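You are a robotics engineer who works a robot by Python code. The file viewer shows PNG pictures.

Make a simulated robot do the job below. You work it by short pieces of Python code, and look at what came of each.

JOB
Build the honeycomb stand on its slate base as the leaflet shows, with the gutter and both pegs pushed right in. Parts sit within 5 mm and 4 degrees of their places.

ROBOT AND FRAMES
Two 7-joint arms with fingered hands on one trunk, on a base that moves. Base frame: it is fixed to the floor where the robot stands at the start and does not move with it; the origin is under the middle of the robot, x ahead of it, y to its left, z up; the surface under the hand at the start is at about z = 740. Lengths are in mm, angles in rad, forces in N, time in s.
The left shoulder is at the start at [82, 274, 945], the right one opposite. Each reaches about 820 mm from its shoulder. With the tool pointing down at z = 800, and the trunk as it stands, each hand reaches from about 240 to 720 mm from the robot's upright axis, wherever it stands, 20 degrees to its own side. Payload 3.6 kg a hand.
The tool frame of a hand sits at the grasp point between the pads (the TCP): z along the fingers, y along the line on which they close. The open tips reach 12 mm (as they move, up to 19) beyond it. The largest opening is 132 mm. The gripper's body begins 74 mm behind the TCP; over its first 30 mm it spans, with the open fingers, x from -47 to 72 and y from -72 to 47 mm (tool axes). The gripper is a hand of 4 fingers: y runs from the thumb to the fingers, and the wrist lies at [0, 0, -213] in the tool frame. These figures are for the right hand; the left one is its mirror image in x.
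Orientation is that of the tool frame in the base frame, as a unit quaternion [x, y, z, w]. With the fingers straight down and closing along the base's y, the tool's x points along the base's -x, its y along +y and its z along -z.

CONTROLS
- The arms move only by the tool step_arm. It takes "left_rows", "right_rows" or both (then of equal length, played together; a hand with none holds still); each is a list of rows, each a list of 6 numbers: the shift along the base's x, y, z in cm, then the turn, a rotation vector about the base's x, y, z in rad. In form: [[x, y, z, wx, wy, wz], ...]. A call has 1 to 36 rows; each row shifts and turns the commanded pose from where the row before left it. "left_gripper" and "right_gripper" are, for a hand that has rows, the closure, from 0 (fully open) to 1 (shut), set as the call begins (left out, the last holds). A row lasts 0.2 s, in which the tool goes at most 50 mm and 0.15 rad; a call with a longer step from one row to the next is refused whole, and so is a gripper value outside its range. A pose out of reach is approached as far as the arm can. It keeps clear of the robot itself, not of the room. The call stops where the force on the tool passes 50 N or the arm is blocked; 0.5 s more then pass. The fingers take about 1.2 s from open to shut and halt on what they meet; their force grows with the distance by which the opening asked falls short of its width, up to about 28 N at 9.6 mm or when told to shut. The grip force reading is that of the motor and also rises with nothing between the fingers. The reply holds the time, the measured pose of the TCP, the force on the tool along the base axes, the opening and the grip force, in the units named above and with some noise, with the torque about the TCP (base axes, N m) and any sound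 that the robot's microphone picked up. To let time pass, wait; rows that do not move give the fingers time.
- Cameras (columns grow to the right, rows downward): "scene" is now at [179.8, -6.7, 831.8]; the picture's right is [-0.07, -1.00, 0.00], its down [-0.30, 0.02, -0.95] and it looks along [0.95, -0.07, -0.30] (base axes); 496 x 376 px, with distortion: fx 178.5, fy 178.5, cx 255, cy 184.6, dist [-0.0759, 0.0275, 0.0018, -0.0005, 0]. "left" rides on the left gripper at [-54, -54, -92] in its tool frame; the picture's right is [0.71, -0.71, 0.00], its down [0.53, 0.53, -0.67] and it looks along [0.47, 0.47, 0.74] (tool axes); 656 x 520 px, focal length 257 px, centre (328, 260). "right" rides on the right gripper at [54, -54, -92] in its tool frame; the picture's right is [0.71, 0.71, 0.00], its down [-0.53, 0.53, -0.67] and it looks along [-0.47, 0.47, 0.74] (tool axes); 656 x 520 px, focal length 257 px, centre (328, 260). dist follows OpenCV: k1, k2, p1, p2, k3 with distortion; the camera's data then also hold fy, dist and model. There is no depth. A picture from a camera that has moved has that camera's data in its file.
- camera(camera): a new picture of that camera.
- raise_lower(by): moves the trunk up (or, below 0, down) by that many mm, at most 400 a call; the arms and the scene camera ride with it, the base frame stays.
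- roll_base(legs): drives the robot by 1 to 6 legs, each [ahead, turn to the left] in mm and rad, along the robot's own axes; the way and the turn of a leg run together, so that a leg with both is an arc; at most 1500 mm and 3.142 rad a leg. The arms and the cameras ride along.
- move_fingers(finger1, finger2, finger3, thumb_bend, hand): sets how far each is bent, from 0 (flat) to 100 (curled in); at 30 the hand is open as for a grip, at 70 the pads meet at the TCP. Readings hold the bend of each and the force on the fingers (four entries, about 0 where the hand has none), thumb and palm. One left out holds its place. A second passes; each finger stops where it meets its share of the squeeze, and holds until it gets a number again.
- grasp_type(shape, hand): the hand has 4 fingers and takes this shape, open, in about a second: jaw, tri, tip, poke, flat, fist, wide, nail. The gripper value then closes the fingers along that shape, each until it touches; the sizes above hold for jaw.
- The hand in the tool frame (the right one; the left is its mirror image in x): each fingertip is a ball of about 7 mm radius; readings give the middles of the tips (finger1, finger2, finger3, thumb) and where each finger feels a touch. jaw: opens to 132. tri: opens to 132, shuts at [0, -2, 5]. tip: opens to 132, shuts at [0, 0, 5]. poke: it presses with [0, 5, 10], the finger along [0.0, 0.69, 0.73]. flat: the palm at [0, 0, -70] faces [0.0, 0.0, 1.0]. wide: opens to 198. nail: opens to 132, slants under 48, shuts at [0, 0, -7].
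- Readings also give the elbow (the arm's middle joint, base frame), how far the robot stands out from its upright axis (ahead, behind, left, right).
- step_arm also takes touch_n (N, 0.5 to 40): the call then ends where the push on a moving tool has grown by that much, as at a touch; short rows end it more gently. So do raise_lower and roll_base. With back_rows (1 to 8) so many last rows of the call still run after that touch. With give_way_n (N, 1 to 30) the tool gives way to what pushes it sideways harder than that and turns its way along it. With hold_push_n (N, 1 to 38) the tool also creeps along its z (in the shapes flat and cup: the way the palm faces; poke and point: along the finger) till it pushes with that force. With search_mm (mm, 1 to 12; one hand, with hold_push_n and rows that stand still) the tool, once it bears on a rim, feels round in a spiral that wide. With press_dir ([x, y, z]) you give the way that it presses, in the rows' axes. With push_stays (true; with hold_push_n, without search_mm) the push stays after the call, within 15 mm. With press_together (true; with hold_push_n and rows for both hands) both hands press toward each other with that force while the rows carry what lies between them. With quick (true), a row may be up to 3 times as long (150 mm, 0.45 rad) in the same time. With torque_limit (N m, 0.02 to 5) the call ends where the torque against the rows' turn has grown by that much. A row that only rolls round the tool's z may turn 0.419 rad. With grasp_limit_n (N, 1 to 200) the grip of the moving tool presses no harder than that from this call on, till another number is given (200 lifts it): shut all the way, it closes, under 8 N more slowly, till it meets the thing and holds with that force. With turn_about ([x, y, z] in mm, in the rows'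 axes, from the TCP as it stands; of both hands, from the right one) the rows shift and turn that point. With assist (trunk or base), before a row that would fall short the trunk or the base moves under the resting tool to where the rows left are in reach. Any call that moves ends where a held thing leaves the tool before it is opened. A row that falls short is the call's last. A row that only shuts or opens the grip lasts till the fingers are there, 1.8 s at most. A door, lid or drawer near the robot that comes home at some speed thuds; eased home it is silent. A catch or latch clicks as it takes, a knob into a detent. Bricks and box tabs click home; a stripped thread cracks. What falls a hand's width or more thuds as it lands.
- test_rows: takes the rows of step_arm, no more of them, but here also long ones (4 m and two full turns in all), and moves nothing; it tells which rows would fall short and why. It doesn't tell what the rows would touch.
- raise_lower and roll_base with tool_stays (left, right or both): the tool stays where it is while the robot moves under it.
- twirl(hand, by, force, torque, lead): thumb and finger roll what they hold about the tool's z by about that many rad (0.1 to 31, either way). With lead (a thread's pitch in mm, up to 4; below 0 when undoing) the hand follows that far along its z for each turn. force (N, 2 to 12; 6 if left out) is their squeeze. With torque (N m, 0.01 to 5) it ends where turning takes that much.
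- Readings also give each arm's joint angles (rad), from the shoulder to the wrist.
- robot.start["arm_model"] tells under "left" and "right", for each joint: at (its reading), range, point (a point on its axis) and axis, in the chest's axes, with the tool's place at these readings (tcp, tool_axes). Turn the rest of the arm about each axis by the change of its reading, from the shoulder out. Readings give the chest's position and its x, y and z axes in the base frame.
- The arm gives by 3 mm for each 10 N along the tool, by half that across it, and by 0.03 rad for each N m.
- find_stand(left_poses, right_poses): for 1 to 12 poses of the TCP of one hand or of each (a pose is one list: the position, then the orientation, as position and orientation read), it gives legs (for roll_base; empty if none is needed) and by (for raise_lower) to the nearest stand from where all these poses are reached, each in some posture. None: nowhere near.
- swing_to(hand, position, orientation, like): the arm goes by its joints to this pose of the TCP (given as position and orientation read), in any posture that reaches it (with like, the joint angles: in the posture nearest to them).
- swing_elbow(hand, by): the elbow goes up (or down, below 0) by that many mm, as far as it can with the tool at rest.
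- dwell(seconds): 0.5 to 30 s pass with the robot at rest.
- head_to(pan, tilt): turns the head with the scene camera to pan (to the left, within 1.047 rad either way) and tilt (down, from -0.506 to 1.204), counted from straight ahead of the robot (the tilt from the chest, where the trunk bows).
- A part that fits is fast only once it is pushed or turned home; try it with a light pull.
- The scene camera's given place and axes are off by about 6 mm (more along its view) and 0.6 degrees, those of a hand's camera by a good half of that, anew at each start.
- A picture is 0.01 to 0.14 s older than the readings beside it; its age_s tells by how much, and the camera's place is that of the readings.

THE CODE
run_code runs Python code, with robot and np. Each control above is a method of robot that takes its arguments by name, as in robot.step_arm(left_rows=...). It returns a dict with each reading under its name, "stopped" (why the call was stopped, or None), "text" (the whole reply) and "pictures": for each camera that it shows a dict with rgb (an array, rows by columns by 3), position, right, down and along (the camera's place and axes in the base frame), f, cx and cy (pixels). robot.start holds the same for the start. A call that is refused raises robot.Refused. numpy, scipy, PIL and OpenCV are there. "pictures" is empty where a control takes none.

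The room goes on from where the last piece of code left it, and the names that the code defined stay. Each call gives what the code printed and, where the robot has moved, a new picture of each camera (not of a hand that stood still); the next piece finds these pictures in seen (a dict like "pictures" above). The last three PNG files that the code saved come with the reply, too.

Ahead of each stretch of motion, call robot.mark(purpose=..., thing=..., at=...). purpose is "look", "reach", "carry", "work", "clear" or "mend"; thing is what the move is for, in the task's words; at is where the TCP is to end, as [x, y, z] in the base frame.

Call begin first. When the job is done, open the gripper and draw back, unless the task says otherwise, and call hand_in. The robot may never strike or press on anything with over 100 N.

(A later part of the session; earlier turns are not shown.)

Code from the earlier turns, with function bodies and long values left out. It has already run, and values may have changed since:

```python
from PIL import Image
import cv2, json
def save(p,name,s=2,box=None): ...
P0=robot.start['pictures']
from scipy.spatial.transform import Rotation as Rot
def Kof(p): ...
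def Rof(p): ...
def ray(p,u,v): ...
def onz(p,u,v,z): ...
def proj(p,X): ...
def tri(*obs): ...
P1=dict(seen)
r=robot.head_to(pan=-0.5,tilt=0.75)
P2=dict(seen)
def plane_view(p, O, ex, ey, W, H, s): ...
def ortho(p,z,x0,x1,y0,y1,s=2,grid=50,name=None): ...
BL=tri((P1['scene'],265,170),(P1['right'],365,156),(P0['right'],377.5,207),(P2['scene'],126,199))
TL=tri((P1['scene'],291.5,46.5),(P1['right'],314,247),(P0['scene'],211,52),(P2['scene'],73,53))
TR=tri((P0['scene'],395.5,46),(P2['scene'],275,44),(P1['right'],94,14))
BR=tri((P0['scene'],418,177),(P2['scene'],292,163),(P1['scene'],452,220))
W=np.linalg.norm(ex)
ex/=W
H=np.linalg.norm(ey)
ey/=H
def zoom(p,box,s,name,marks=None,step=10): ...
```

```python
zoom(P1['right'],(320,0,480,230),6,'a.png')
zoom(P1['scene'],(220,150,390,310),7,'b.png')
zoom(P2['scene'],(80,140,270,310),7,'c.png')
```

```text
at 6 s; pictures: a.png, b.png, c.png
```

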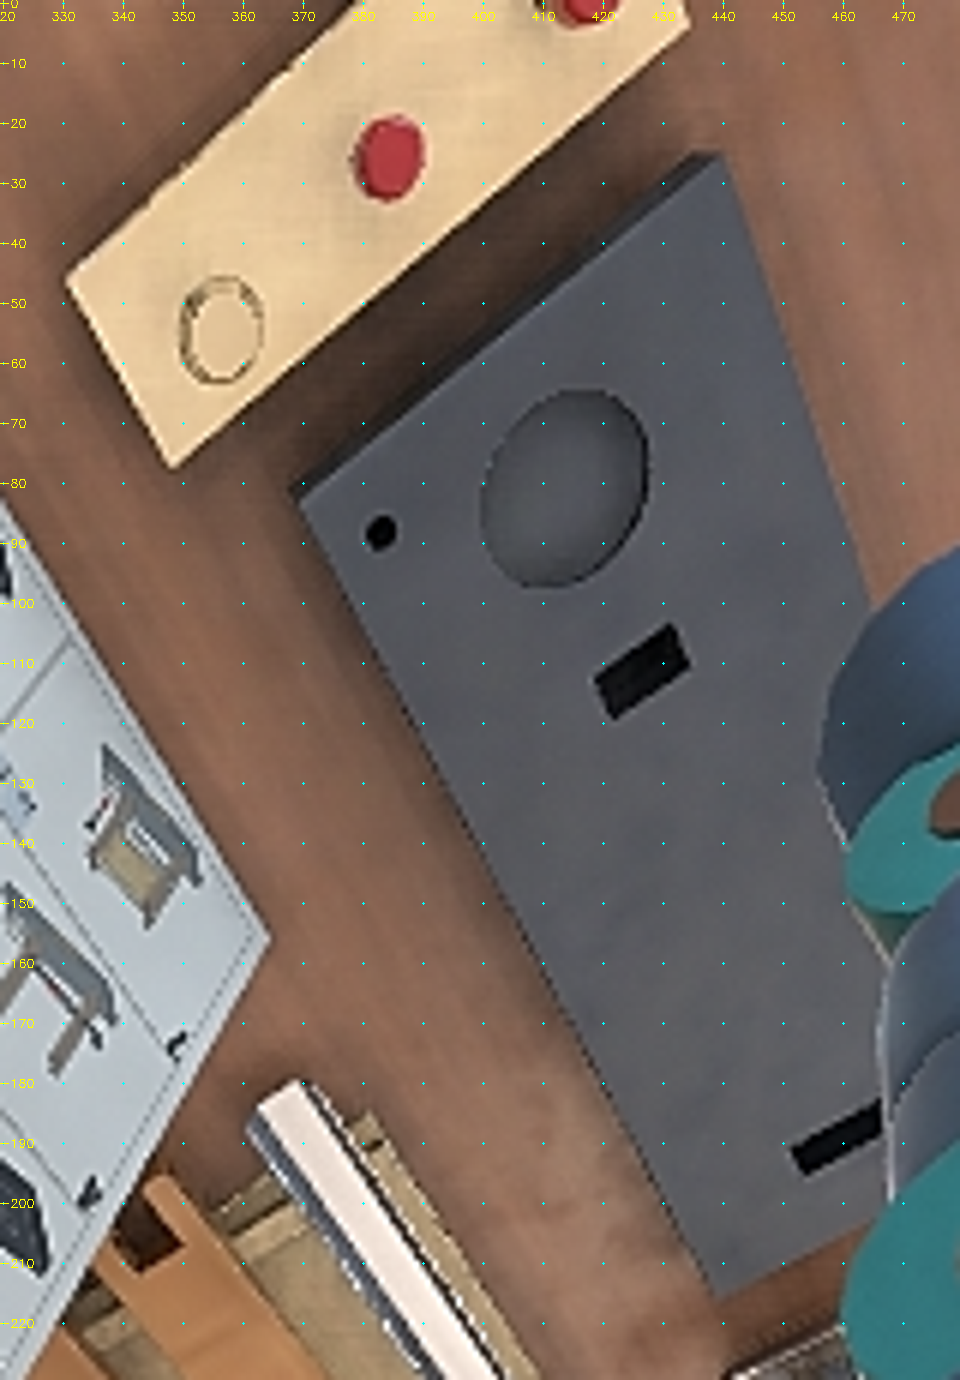

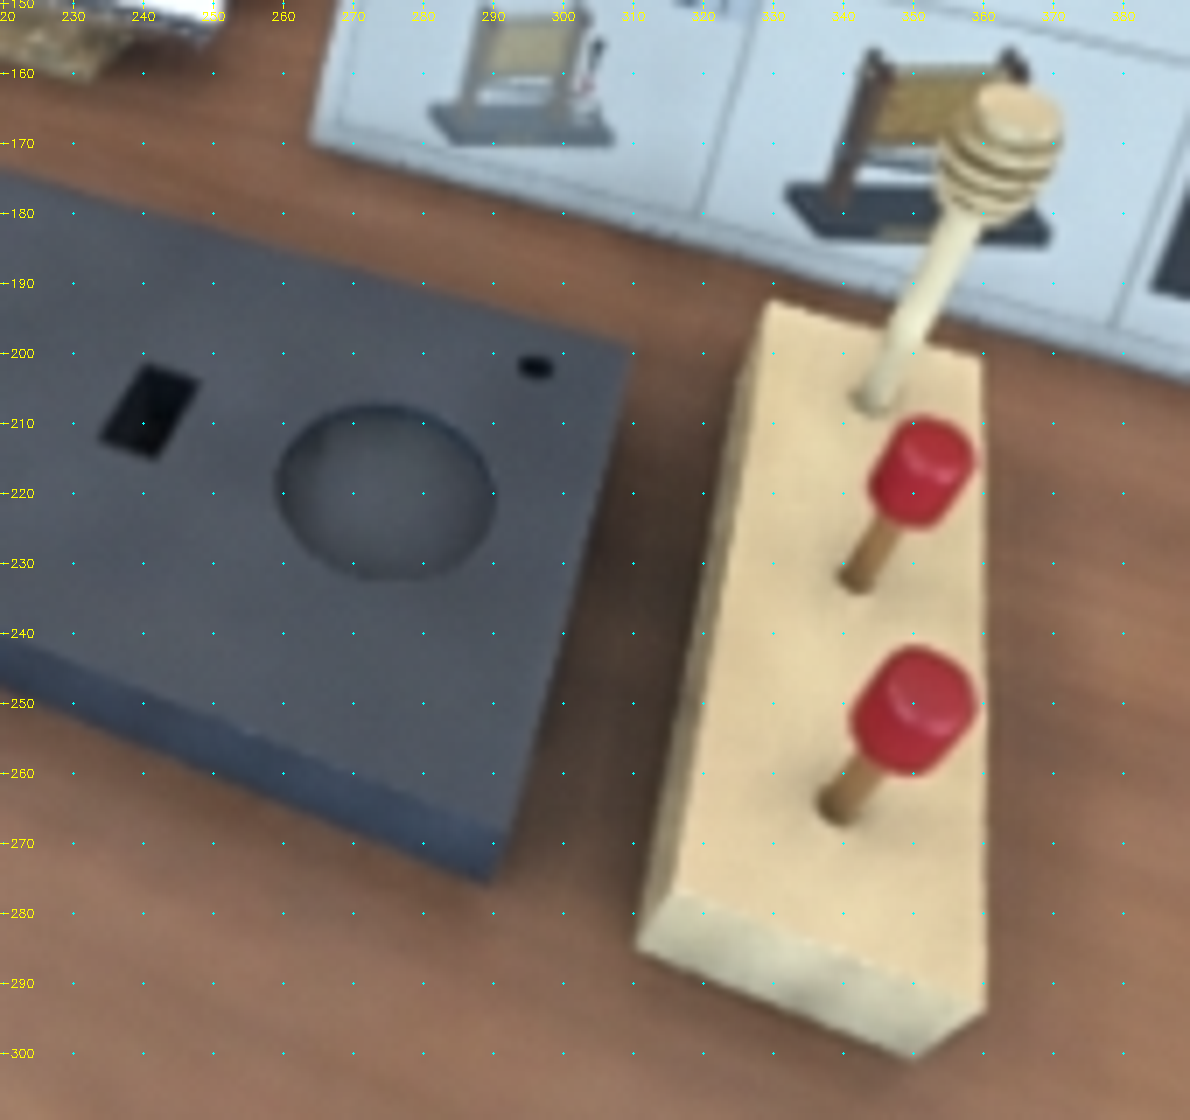

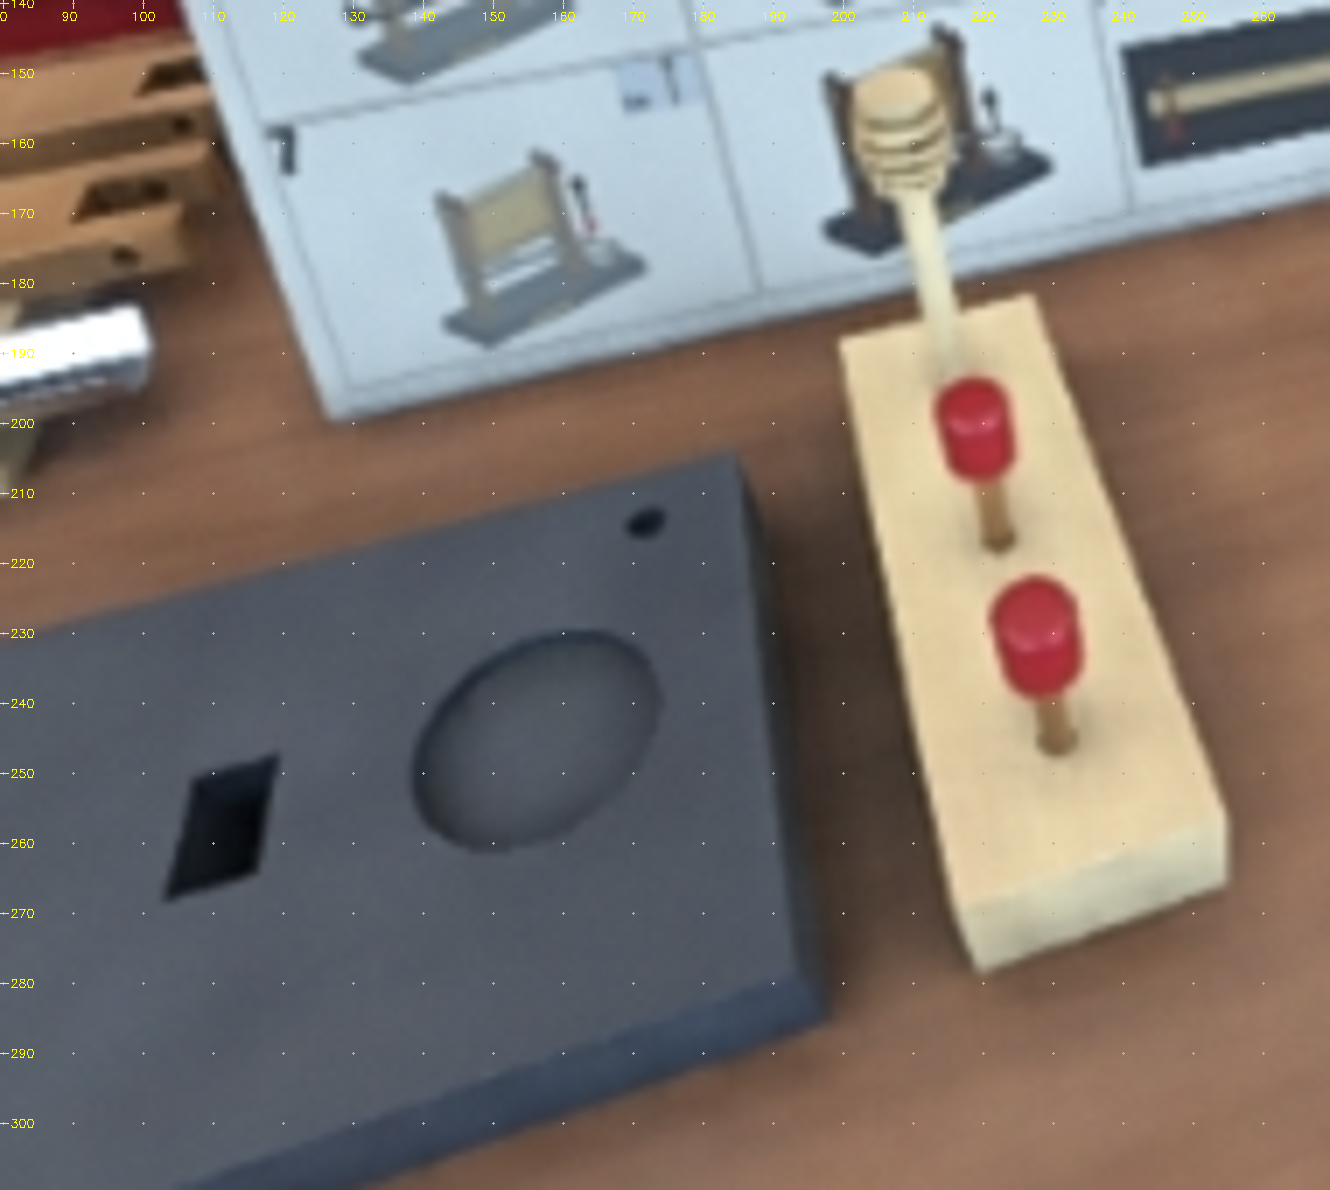

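```python
zoom(P0['right'],(325,215,455,355),9,'a.png')
zoom(P0['right'],(320,0,540,180),6,'b.png')
zoom(P0['scene'],(50,100,420,280),4,'c.png')
```

```text
at 6 s; pictures: a.png, b.png, c.png
```

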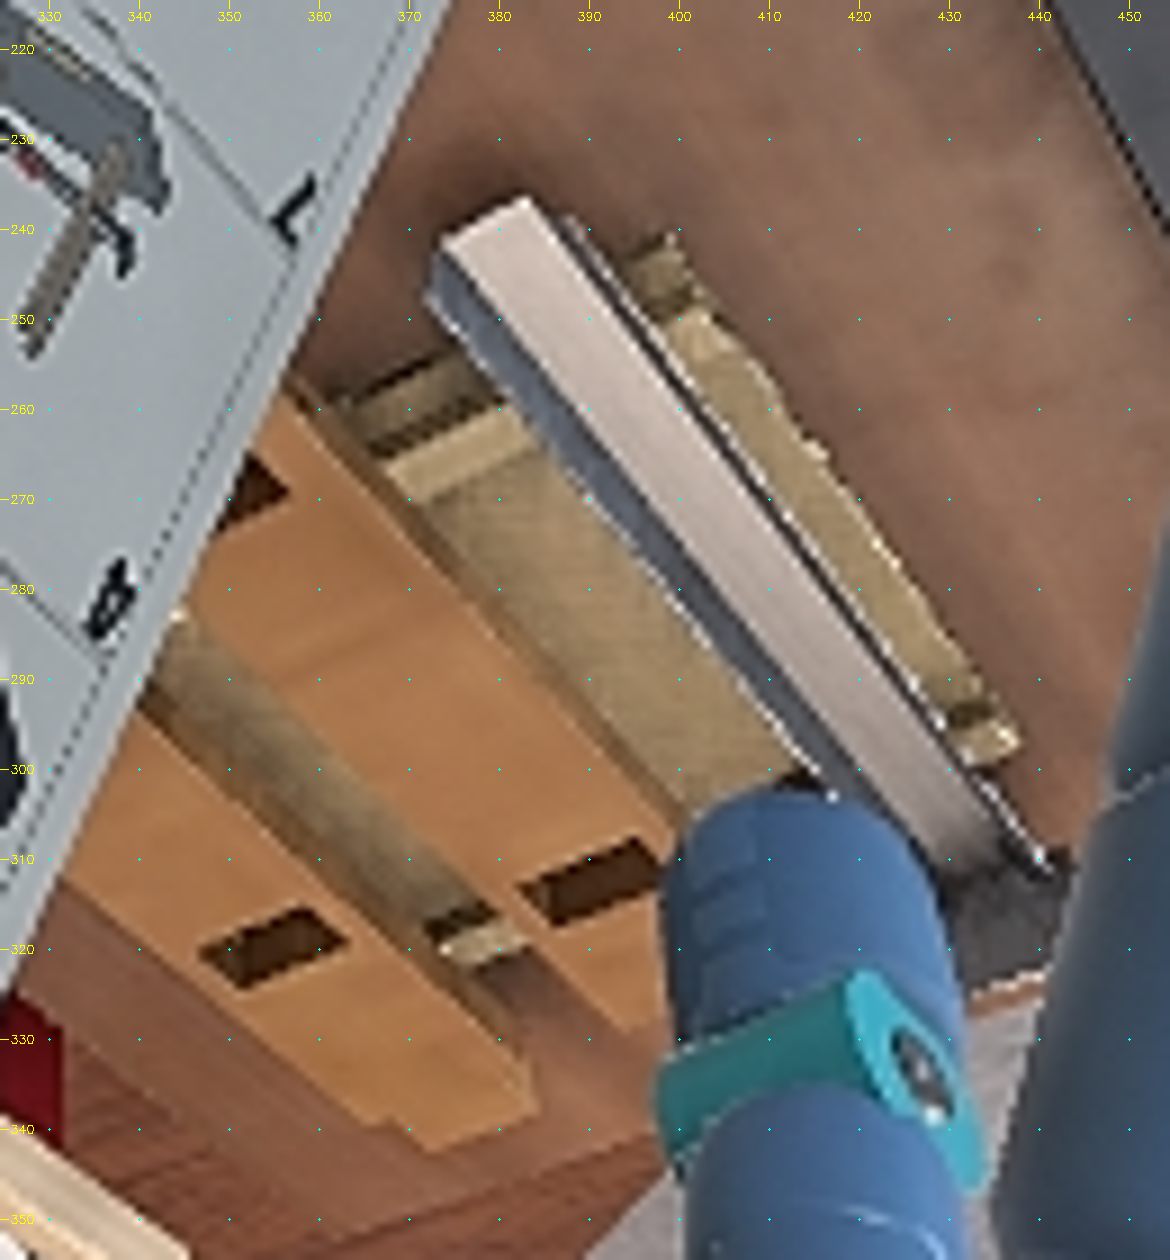

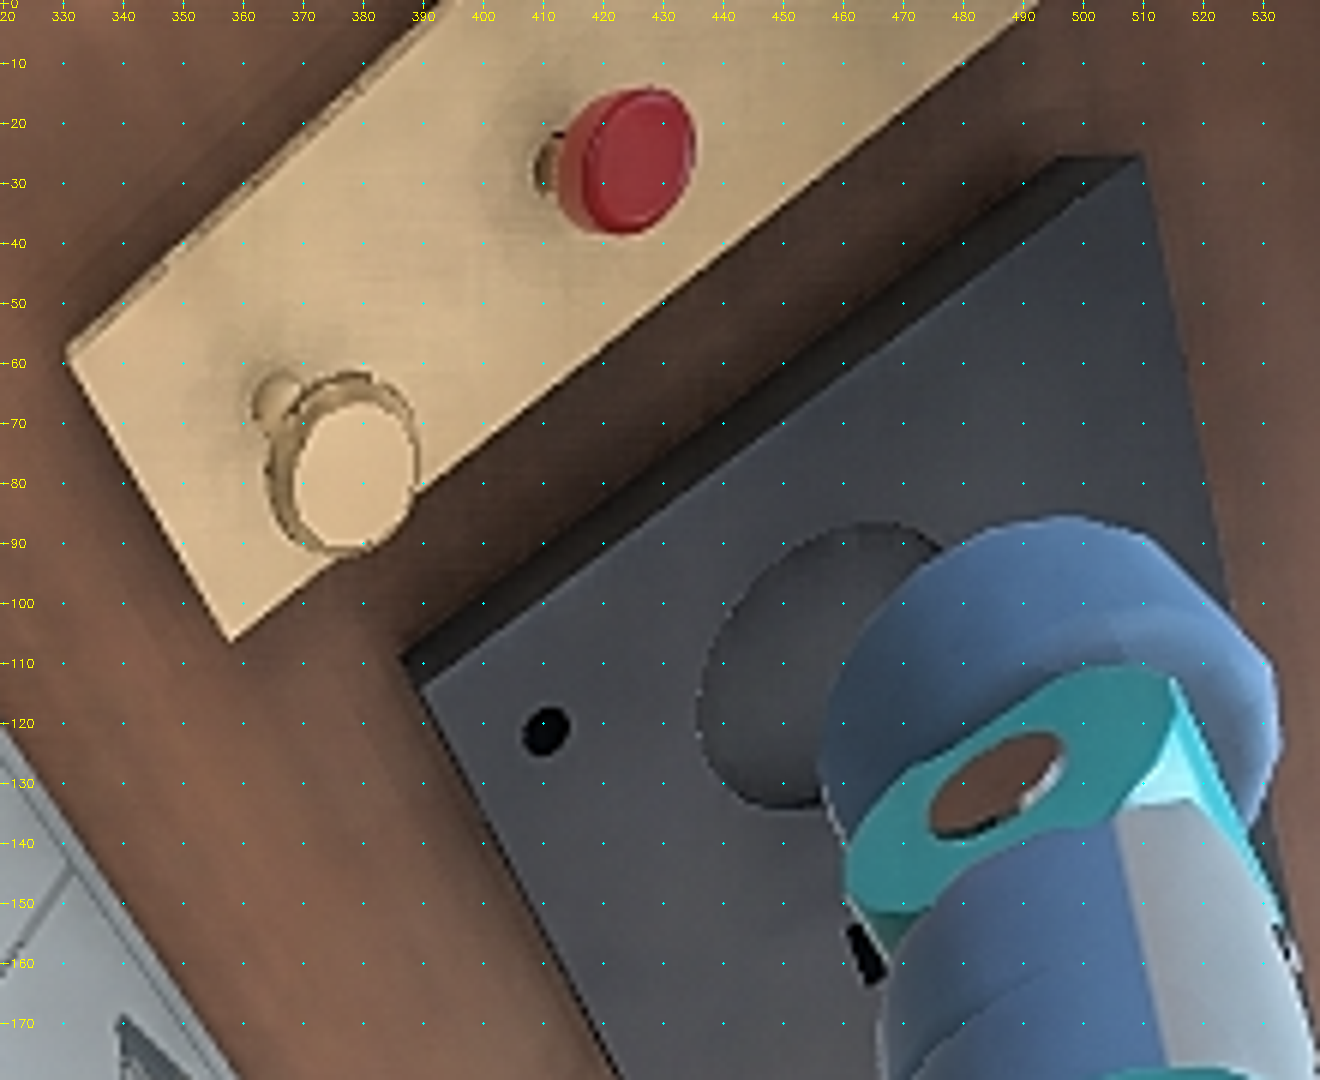

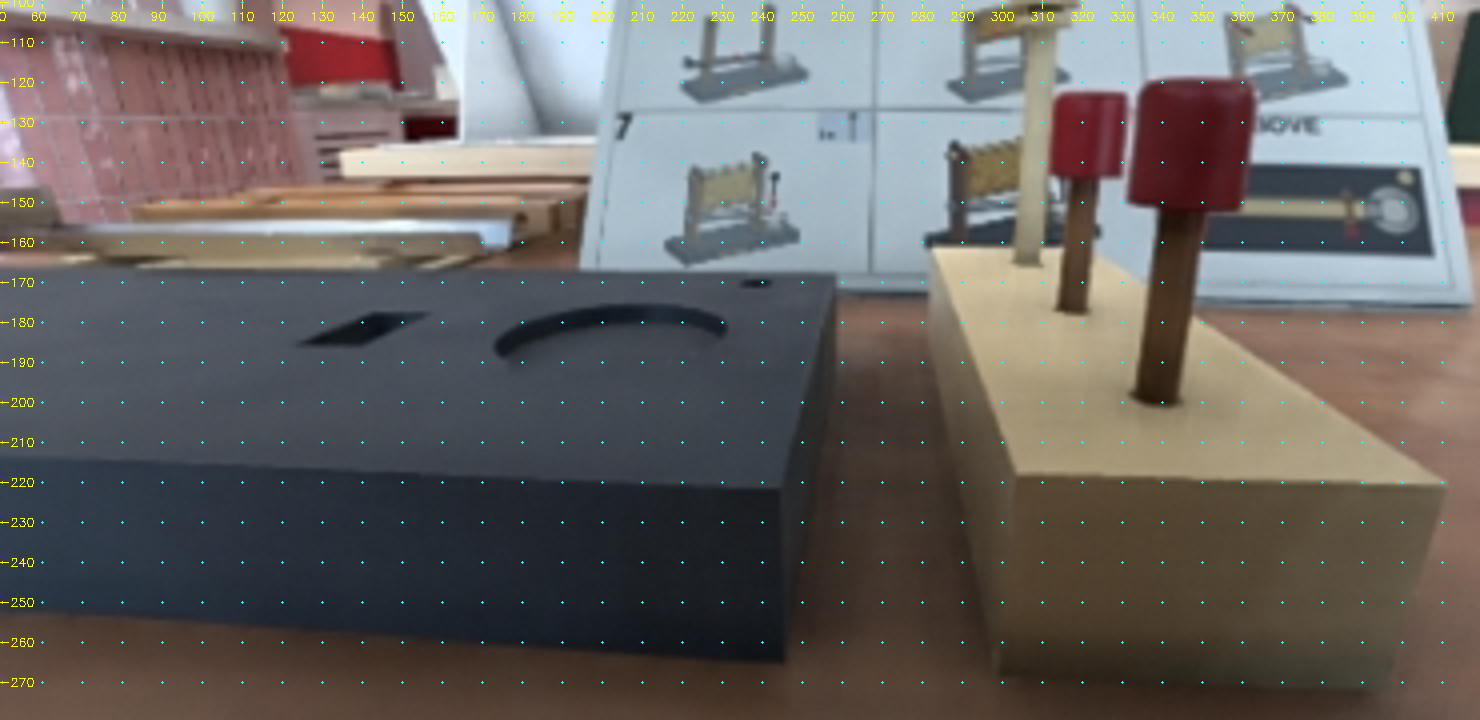

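```python
from scipy.optimize import least_squares
PIC={'s0':P0['scene'],'l0':P0['left'],'r0':P0['right'],'s1':P1['scene'],'l1':P1['left'],'r1':P1['right'],'s2':P2['scene']}
OBS={
'SBL':{'l0':(151.7,66.3),'l1':(226.5,51.8),'s1':(160,157.3),'r1':(439.5,215.8)},
'SFL':{'l0':(260.3,177.8),'l1':(285,126),'s1':(111,194.3)},
'SBR':{'r0':(389.8,114.5),'r1':(369.5,83),'s1':(310.3,199),'s2':(184.8,204.2),'s0':(258.6,168)},
'SFR':{'r0':(509.6,25.2),'r1':(440,24.8),'s1':(292.5,269.7),'s2':(193.8,278.3),'s0':(244.7,221.6)},
'SFRb':{'s1':(289.7,276),'s2':(197.6,285),'s0':(245.8,265.2),'r0':(496,25.7)},
'DH':{'r0':(410.5,121.3),'r1':(383,88.2),'s1':(296,202),'s2':(171.7,214.3),'s0':(238.5,170.2)},
'MLbr':{'l0':(231.8,77),'l1':(272.3,58.5),'s1':(161,174.3),'r1':(451,191)},
'MLbl':{'l0':(221.2,89.3),'l1':(265.3,65.8),'s1':(156.6,172.6),'r1':(453.6,195.6)},
'MLfl':{'l0':(249.3,122.2),'l1':(281,87),'s1':(143.7,183)},
'MLfr':{'l0':(260,111.8),'l1':(287.8,80),'s1':(148.8,185)},
'MRbr':{'r1':(418.3,112.8),'s1':(248.3,203.8),'s2':(119.3,247),'s0':(157.5,177.7)},
'MRbl':{'r1':(421.7,119.6),'s1':(240.6,201.5),'s2':(107,250.7),'s0':(142,177.5)},
'MRfl':{'r1':(434.6,110),'s1':(233.5,212.5),'s2':(102.7,268.5),'s0':(123.5,185.8)},
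'MRfr':{'r1':(431.3,103),'s1':(242,215.4),'s2':(116.3,264.3),'s0':(141.5,186)},
'BKbl':{'r0':(358,106.6),'r1':(348,77.7),'s1':(329.2,192.4),'s2':(199.4,188),'s0':(282.5,161.7)},
'BKbr':{'r0':(330.7,59),'r1':(330.3,46.3),'s1':(359.6,200.5),'s2':(227.2,181.5)},
'BKfl':{'r1':(434.6,4),'s1':(316,276.8),'s2':(216,269),'s0':(303.7,217.8)},
'BKfr':{'s1':(360.5,293.6),'s2':(254.7,256),'s0':(410.8,220.6)},
'LBL':{'r0':(377.5,207),'r1':(364.7,156),'s1':(263.7,170),'s2':(126.5,200)},
'peg2top':{'r0':(426,26.3),'r1':(384.7,25.8),'s1':(352.5,213.7),'s2':(218.3,197.6),'s0':(322.5,122.8)},
'peg1top':{'s1':(351,248.3),'s2':(227.4,227.2),'s0':(349.5,119.7)},
'peg2hole':{'s1':(341.8,232.4),'s2':(222.2,216.8),'s0':(317.5,177)},
'peg1hole':{'s1':(338.8,265),'s2':(230.5,245.4),'s0':(338.4,199)},
'diptop':{'r0':(378.3,78.5),'r1':(356.5,55),'s1':(365,165.7),'s2':(207.3,153),'s0':(312,82.3)},
'diphole':{'r0':(366,67),'s1':(344,206.7),'s0':(306.3,165.5)},
'Ftop1':{'l1':(141,84.8),'s1':(125,106.3)},
'Ftop2':{'l1':(132.3,96.5),'s1':(120,104.5)},
'Fun1':{'l0':(35.5,168.6),'s1':(115.3,115.8)},
'Fun2':{'l0':(221,289),'l1':(259.3,198),'s1':(4,156.5)},
'Fbot1':{'l0':(124,127.5),'l1':(199,92.7),'s1':(136.3,159.5)},
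'Tray1':{'l0':(117,98),'l1':(200,72.3),'s1':(148.7,155.5),'r1':(441.5,230)},
'Tray2':{'l0':(264,231),'l1':(284.3,170.3),'s1':(63.5,213.5)},
'holeN':{'r0':(390.3,312.5),'r1':(377.3,248.5),'s1':(203.7,125.3)},
'holeF':{'r0':(355,320),'r1':(349.5,255.1),'s1':(223.3,117.3)},
}
CAM={'s':'scene','l':'left','r':'right'}
CAL={c:np.zeros(6) for c in 'slr'}
def corr(p,d):
    R=Rof(p); U,_,Vt=np.linalg.svd(R); R=U@Vt
    R2=Rot.from_rotvec(d[3:]).as_matrix().T@R
    q=dict(p); q['position']=np.array(p['position'])+R.T@d[:3]; q['right'],q['down'],q['along']=R2
    return q
def cal(p,c): return corr(p,CAL[c])
PT={};PD={}
def BA(verbose=True,flat=('SBL','SFL','SBR','SFR','DH','MLbr','MLbl','MLfl','MLfr','MRbr','MRbl','MRfl','MRfr')):
    names=[n for n in OBS if len(OBS[n])>=2]; pics=sorted({k for n in names for k in OBS[n]})
    X0=np.array([tri(*[(cal(PIC[k],k[0]),*uv) for k,uv in OBS[n].items()])[0] for n in names])
    x0=np.r_[np.concatenate([CAL[c] for c in 'slr']),np.zeros(6*len(pics)),X0.ravel()]
    byp={k:([i for i,n in enumerate(names) if k in OBS[n]],np.array([OBS[n][k] for n in names if k in OBS[n]])) for k in pics}
    fi=[names.index(n) for n in flat]
    def un(x): return {c:x[6*i:6*i+6] for i,c in enumerate('slr')},x[18:18+6*len(pics)].reshape(-1,6),x[18+6*len(pics):].reshape(-1,3)
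    def f(x):
        C,D,X=un(x); r=[]
        for j,k in enumerate(pics):
            r.append(((proj(corr(PIC[k],C[k[0]]+D[j]),X[byp[k][0]])-byp[k][1])/0.4).ravel())
        r.append(C['s']/np.r_[4,4,6,.008,.008,.008]); r.append(C['l']/np.r_[2.5,2.5,3.5,.005,.005,.005]); r.append(C['r']/np.r_[2.5,2.5,3.5,.005,.005,.005])
        r.append((D/np.r_[.5,.5,.5,.0015,.0015,.0015]).ravel())
        r.append((X[fi,2]-X[fi,2].mean())/0.1)
        return np.concatenate(r)
    s=least_squares(f,x0,loss='soft_l1',f_scale=2,x_scale='jac')
    C,D,X=un(s.x); CAL.update(C)
    for j,k in enumerate(pics): PD[k]=D[j]
    for n,x in zip(names,X):
        PT[n]=x
        if verbose: print(n,x,{k:np.round(proj(cp(k),x)[0]-uv,1).tolist() for k,uv in OBS[n].items()} if verbose>1 else '')
    print({c:(np.round(v[:3],1),np.round(np.degrees(v[3:]),2)) for c,v in C.items()},s.cost)
def cp(k): return corr(PIC[k],CAL[k[0]]+PD.get(k,0))
BA(2)
```

```text
SBL [479.86 366.74 774.47] {'l0': [0.1, 0.1], 'l1': [-0.2, -0.1], 's1': [0.2, -0.0], 'r1': [-0.2, 0.1]}
SFL [332.84 387.73 774.46] {'l0': [0.0, -0.1], 'l1': [0.1, 0.3], 's1': [0.1, -0.3]}
SBR [420.88 -28.87 774.44] {'r0': [0.1, -0.3], 'r1': [-0.1, 0.2], 's1': [-0.2, 0.2], 's2': [-0.4, -0.3], 's0': [0.1, -0.5]}
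SFR [272.64  -7.17 774.45] {'r0': [0.2, -0.2], 'r1': [-0.0, -0.2], 's1': [-0.2, -1.0], 's2': [-0.3, -0.1], 's0': [0.1, 0.1]}
SFRb [273.03  -7.01 742.55] {'s1': [-0.3, 0.2], 's2': [0.7, 0.3], 's0': [-0.1, -0.3], 'r0': [-0.2, -0.0]}
DH [406.09  -1.42 774.47] {'r0': [0.0, 0.2], 'r1': [0.2, 0.1], 's1': [0.1, 0.1], 's2': [0.1, 0.0], 's0': [0.1, 0.1]}
MLbr [417.52 317.46 774.46] {'l0': [-0.2, 0.2], 'l1': [0.1, -0.1], 's1': [0.6, 0.1], 'r1': [0.2, -0.1]}
MLbl [419.95 334.72 774.46] {'l0': [-0.1, -0.1], 'l1': [0.2, 0.0], 's1': [-0.4, 0.1], 'r1': [-0.2, -0.0]}
MLfl [380.68 340.59 774.46] {'l0': [0.1, -0.2], 'l1': [-0.2, 0.1], 's1': [-0.2, -0.0]}
MLfr [378.11 323.2  774.46] {'l0': [0.0, -0.1], 'l1': [-0.0, 0.3], 's1': [0.2, -0.1]}
MRbr [378.87  90.15 774.46] {'r1': [-0.1, -0.1], 's1': [0.0, 0.1], 's2': [-0.2, 0.0], 's0': [0.1, 0.0]}
MRbl [380.75 108.18 774.48] {'r1': [0.1, 0.1], 's1': [-0.7, 0.0], 's2': [-0.1, 0.2], 's0': [0.6, 0.2]}
MRfl [350.96 111.74 774.47] {'r1': [-0.1, 0.4], 's1': [-0.1, 0.2], 's2': [0.5, -0.0], 's0': [-0.1, 0.0]}
MRfr [348.95  93.4  774.46] {'r1': [-0.2, -0.1], 's1': [0.3, 0.1], 's2': [0.3, -0.4], 's0': [-0.8, -0.1]}
BKbl [445.71 -67.43 778.09] {'r0': [-0.3, -0.0], 'r1': [0.1, 0.1], 's1': [0.1, 0.3], 's2': [-0.1, 0.4], 's0': [-0.1, -0.3]}
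BKbr [ 436.31 -127.99  778.8 ] {'r0': [-0.1, 0.2], 'r1': [0.2, 0.0], 's1': [0.6, 0.3], 's2': [-0.1, 0.0]}
BKfl [267.32 -40.34 778.39] {'r1': [-0.6, -0.4], 's1': [-0.4, -0.2], 's2': [0.1, 0.5], 's0': [0.0, -0.1]}
BKfr [258.58 -99.99 778.06] {'s1': [-0.4, -0.2], 's2': [0.1, -0.1], 's0': [0.1, 0.0]}
LBL [528.5   90.36 744.52] {'r0': [0.0, -0.1], 'r1': [-0.1, 0.0], 's1': [-0.2, -0.1], 's2': [0.0, -0.0]}
peg2top [351.21 -83.49 831.53] {'r0': [0.2, 0.2], 'r1': [0.5, 0.0], 's1': [0.8, -0.2], 's2': [-0.1, -0.4], 's0': [0.1, 0.6]}
peg1top [290.91 -73.84 832.23] {'s1': [1.3, 0.1], 's2': [-0.5, 0.2], 's0': [-0.2, 0.0]}
peg2hole [351.66 -83.62 778.47] {'s1': [-0.1, -0.0], 's2': [0.2, -0.0], 's0': [-0.0, -0.0]}
peg1hole [292.14 -74.37 778.45] {'s1': [0.1, -0.0], 's2': [0.2, 0.1], 's0': [-0.1, -0.0]}
diptop [410.48 -92.7  880.24] {'r0': [0.1, -0.1], 'r1': [0.5, 0.2], 's1': [0.2, -0.2], 's2': [-0.2, -0.5], 's0': [0.2, 0.6]}
diphole [411.33 -92.73 778.69] {'r0': [-0.2, -0.1], 's1': [-0.4, 0.4], 's0': [-0.1, -0.3]}
Ftop1 [528.69 462.46 889.1 ] {'l1': [0.0, 0.3], 's1': [0.6, -0.2]}
Ftop2 [532.71 486.32 890.1 ] {'l1': [-0.0, -0.3], 's1': [-0.6, 0.2]}
Fun1 [491.8  467.75 877.57] {'l0': [-0.0, -0.1], 's1': [-0.3, 0.0]}
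Fun2 [294.41 496.8  879.01] {'l0': [-0.3, 0.5], 'l1': [0.3, -0.8], 's1': [-0.0, 0.4]}
Fbot1 [491.16 470.26 743.97] {'l0': [0.0, 0.2], 'l1': [-0.0, 0.1], 's1': [0.8, -0.2]}
Tray1 [503.19 433.39 755.72] {'l0': [0.2, -0.1], 'l1': [-0.3, -0.1], 's1': [-0.4, -0.2], 'r1': [-0.1, -0.0]}
Tray2 [273.35 469.52 754.86] {'l0': [-0.1, -0.3], 'l1': [-0.0, -0.2], 's1': [-0.4, 0.0]}
holeN [683.13 336.12 776.02] {'r0': [0.0, 0.3], 'r1': [-0.1, -0.2], 's1': [0.0, 0.2]}
holeF [766.17 296.15 775.86] {'r0': [-0.2, -0.2], 'r1': [0.3, 0.2], 's1': [0.0, -0.2]}
{'s': (array([0.2, 5.1, 1.1]), array([-0.23,  0.09,  0.25])), 'l': (array([-2. , -2.3,  4.6]), array([-0.07, -0.11,  0.15])), 'r': (array([ 3. , -0.4,  0.6]), array([-0.18, -0.09, -0.13]))} 59.74845437755806
at 6 s; pictures: none, as the robot has not moved
```

```python
def setS():
    global YAW,U,V,Z,O,RS
    a=(PT['SBL']-PT['SBR'])+(PT['SFL']-PT['SFR']); YAW=np.arctan2(a[1],a[0])-np.pi/2
    U=np.array([np.cos(YAW),np.sin(YAW),0]);V=np.array([-np.sin(YAW),np.cos(YAW),0]);Z=np.array([0,0,1.])
    O=np.mean([PT[n] for n in ('MLbr','MLbl','MLfl','MLfr')],0); O[2]=0; RS=np.c_[U,V,Z]
setS()
def toS(X): return (np.array(X)-O)@RS
def frS(s): return np.array(s,float)@RS.T+O
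print(np.degrees(YAW),O)
for n in PT: print(n,toS(PT[n]))
def orthoS(p,z,u0,u1,v0,v1,s=3,grid=20,name=None):
    im=plane_view(p,frS([u1,v1,z]),-V,-U,v1-v0,u1-u0,s).copy()
    for x in range(int(np.ceil(u0/grid))*grid,int(u1)+1,grid):
        cv2.putText(im,str(x),(2,int((u1-x)*s)+4),0,0.4,(255,255,0),1)
        for y in range(int(np.ceil(v0/grid))*grid,int(v1)+1,grid):
            cv2.circle(im,(int(round((v1-y)*s)),int(round((u1-x)*s))),1,(0,255,255),-1)
    for y in range(int(np.ceil(v0/grid))*grid,int(v1)+1,grid):
        cv2.putText(im,str(y),(int((v1-y)*s)-10,12),0,0.4,(255,255,0),1)
    if name: Image.fromarray(im).save(name)
    return im
a=orthoS(cp('r1'),776,140,420,-220,180,3.5,name='a.png')
b=orthoS(cp('s2'),776,140,420,-220,180,3.5,name='b.png')
c=orthoS(cp('s1'),776,140,420,-220,180,3.5,name='c.png')
```

```text
-8.573053472147807 [399.07 328.99   0.  ]
SBL [ 74.26  49.37 774.47]
SFL [-74.24  48.21 774.46]
SBR [  74.92 -350.61  774.44]
SFR [ -74.9  -351.25  774.45]
SFRb [ -74.54 -351.03  742.55]
DH [  56.2  -325.67  774.47]
MLbr [ 19.97  -8.65 774.46]
MLbl [ 19.8    8.78 774.46]
MLfl [-19.91   8.73 774.46]
MLfr [-19.86  -8.86 774.46]
MRbr [  15.63 -239.18  774.46]
MRbl [  14.81 -221.08  774.48]
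MRfl [ -15.18 -221.99  774.47]
MRfr [ -14.43 -240.43  774.46]
BKbl [ 105.22 -385.04  778.09]
BKbr [ 104.95 -446.32  778.8 ]
BKfl [ -75.21 -384.84  778.39]
BKfr [ -74.97 -445.13  778.06]
LBL [ 163.56 -216.67  744.52]
peg2top [  14.17 -415.    831.53]
peg1top [ -46.9  -414.45  832.23]
peg2hole [  14.63 -415.07  778.47]
peg1hole [ -45.6  -414.79  778.45]
diptop [  74.15 -415.28  880.24]
diphole [  75.   -415.18  778.69]
Ftop1 [108.28 151.3  889.1 ]
Ftop2 [108.7 175.5 890.1]
Fun1 [ 71.02 151.03 877.57]
Fun2 [-128.5   150.33  879.01]
Fbot1 [ 70.01 153.42 743.97]
Tray1 [ 87.39 118.76 755.72]
Tray2 [-145.26  120.22  754.86]
holeN [279.83  49.39 776.02]
holeF [367.89  22.25 775.86]
at 6 s; pictures: a.png, b.png, c.png
```

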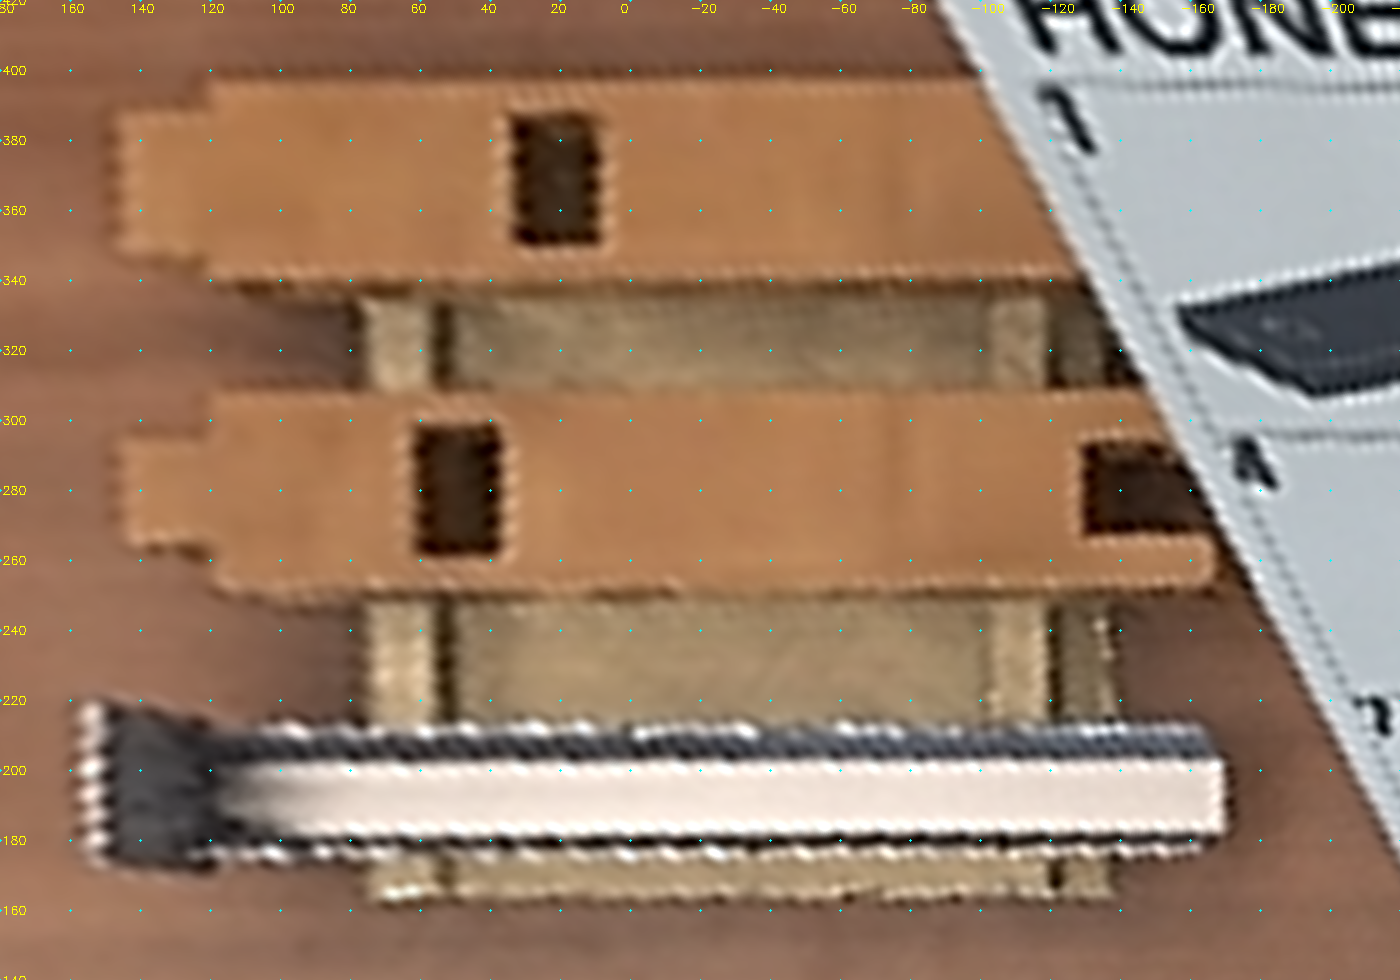

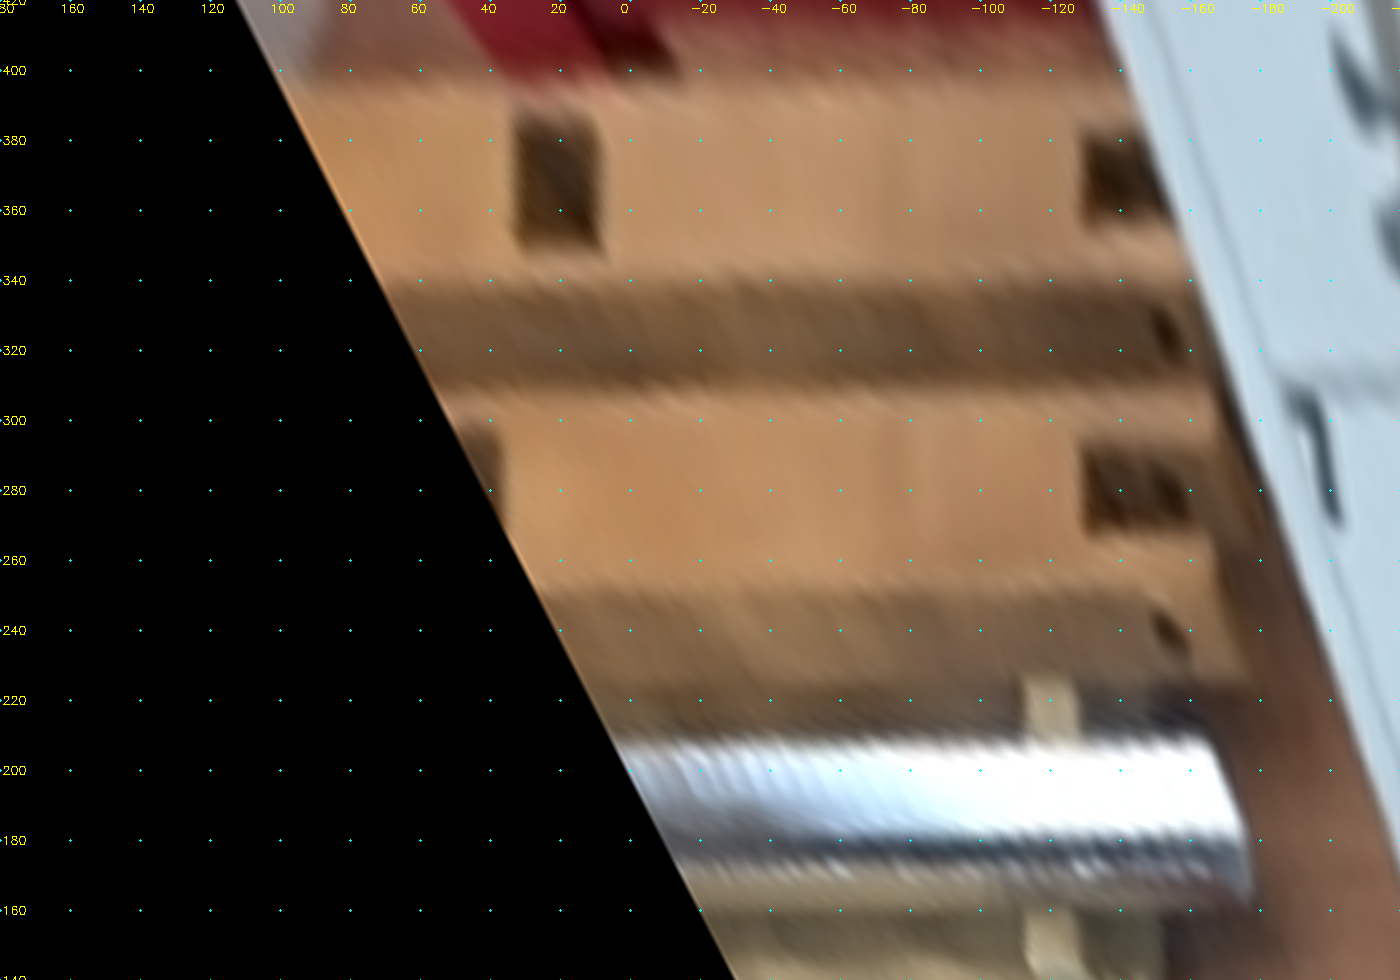

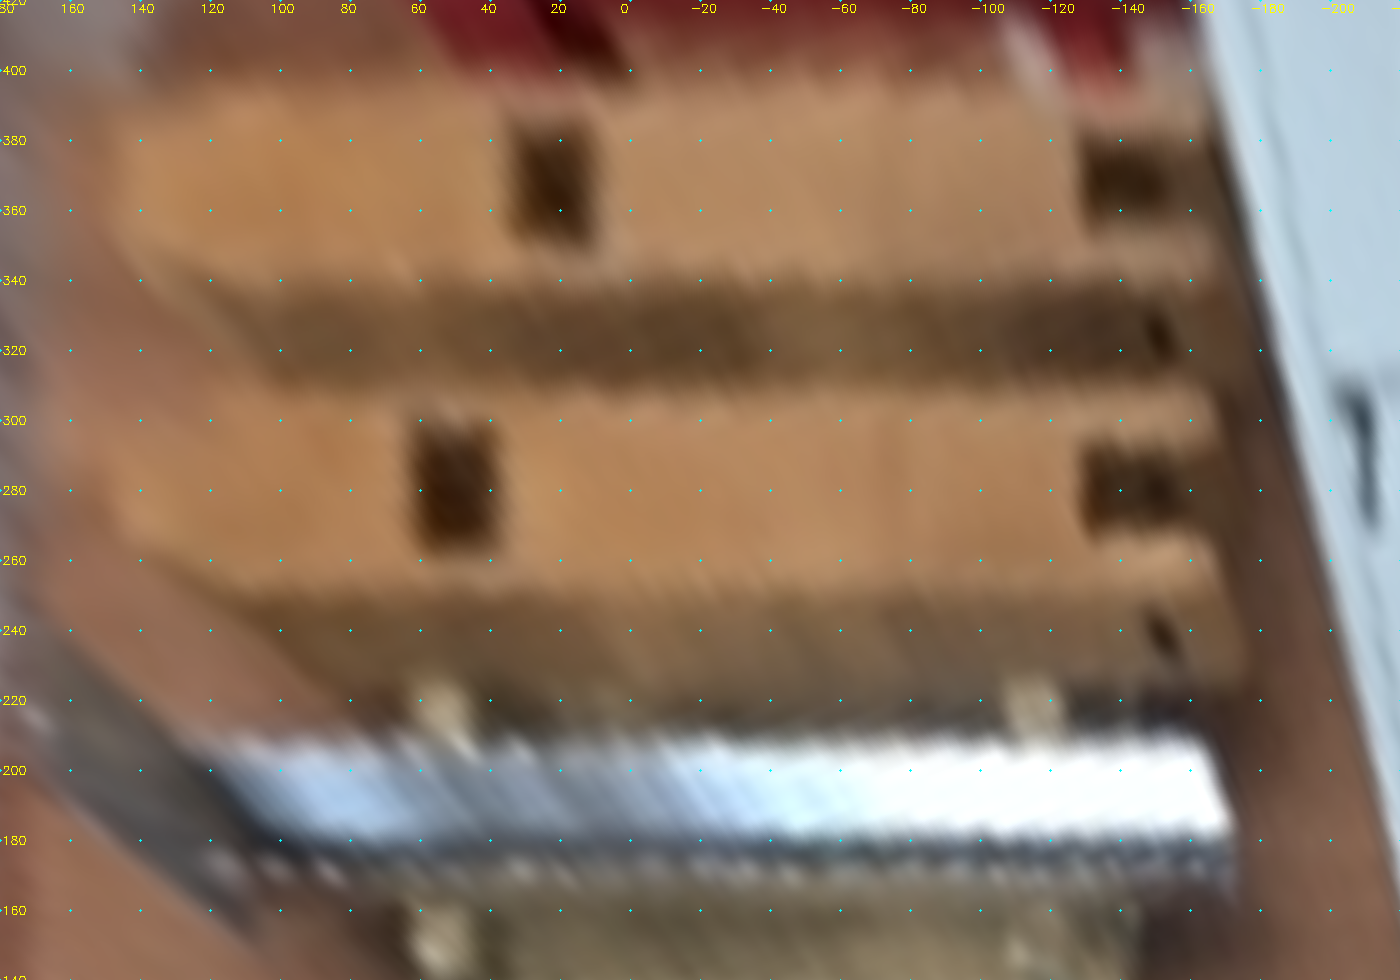

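```python
AM=robot.start['arm_model']
def fk(h,q,links=False):
    m=AM[h]; R=np.eye(3); t=np.zeros(3); pts=[]
    for i in range(7):
        a=np.array(m['axis'][i]);a=a/np.linalg.norm(a);p=np.array(m['point'][i])
        pts.append(R@p+t)
        Ri=Rot.from_rotvec(a*(q[i]-m['at'][i])).as_matrix()
        t=t+R@(p-Ri@p); R=R@Ri
    T=R@np.array(m['tcp'])+t; A=R@np.array(m['tool_axes']).T
    return (T,A,np.array(pts)) if links else (T,A)
def chest(r): return np.array(r['chest position']),np.array(r['chest axes']).T
def pose(r,h): return np.array(r[h+'_position']),Rot.from_quat(r[h+'_orientation']).as_matrix()
for h in ('left','right'):
    c,C=chest(r);T,A=fk(h,r[h+'_joint angles']);print(c+C@T,pose(r,h)[0],np.degrees(Rot.from_matrix(C@A@pose(r,h)[1].T).magnitude()))
def ik(h,P,A,ch,q0,w=0.02):
    c,C=ch; Pt=C.T@(P-c); At=C.T@A; rg=np.array(AM[h]['range']); q0=np.clip(q0,rg[:,0]+1e-3,rg[:,1]-1e-3)
    def f(q):
        T,B=fk(h,q); return np.r_[(T-Pt)/100,Rot.from_matrix(B@At.T).as_rotvec()*2,w*(q-q0)]
    s=least_squares(f,q0,bounds=(rg[:,0],rg[:,1]),max_nfev=60)
    T,B,L=fk(h,s.x,True)
    return s.x,np.linalg.norm(T-Pt),np.degrees(Rot.from_matrix(B@At.T).magnitude()),c+L@C.T
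def toolR(z,cam,h):
    # tool frame with z along z and the hand camera on the side 'cam'
    z=np.array(z,float);z/=np.linalg.norm(z);c=np.array(cam,float);c-=z*(c@z);c/=np.linalg.norm(c);n=np.cross(z,c)
    ct=np.array([-1,-1,0])/2**.5 if h=='left' else np.array([1,-1,0])/2**.5
    nt=np.cross([0,0,1],ct)
    return np.c_[c,n,z]@np.c_[ct,nt,[0,0,1]].T
def PQ(P,A): return list(np.round(P,1))+list(Rot.from_matrix(A).as_quat())
RX=Rot.from_rotvec(-U*np.pi/2).as_matrix()
for nm,cam in (('cam-V',-V),('cam+U',U),('cam-U',-U),('cam+V',V)):
    A=toolR(-Z,cam,'left'); B=RX@A
    poses=[PQ(frS([280,-60,772]),A),PQ(frS([369,-60,772]),A),PQ(frS([0,-226,955]),B),PQ(frS([0,5,955]),B)]
    fs=robot.find_stand(left_poses=[[float(x) for x in p] for p in poses]); print(nm,fs['text'][:300])
```

```text
[ 317.85  273.36 1264.56] [ 317.9  272.  1262.4] 0.21618478182984047
[ 472.85  -96.4  1326.81] [ 473.6  -96.4 1325. ] 0.121904356825854
cam-V legs: [[0.0, 0.785], [106.1, 0.0], [0.0, -1.833]]
by: 0.0
cam+U legs: [[0.0, 0.785], [106.1, 0.0], [0.0, -1.833]]
by: 0.0
cam-U legs: [[0.0, 0.785], [106.1, 0.0], [0.0, -1.833]]
by: 0.0
cam+V legs: [[0.0, 0.785], [106.1, 0.0], [0.0, -1.833]]
by: 0.0
at 6 s; pictures: scene
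```

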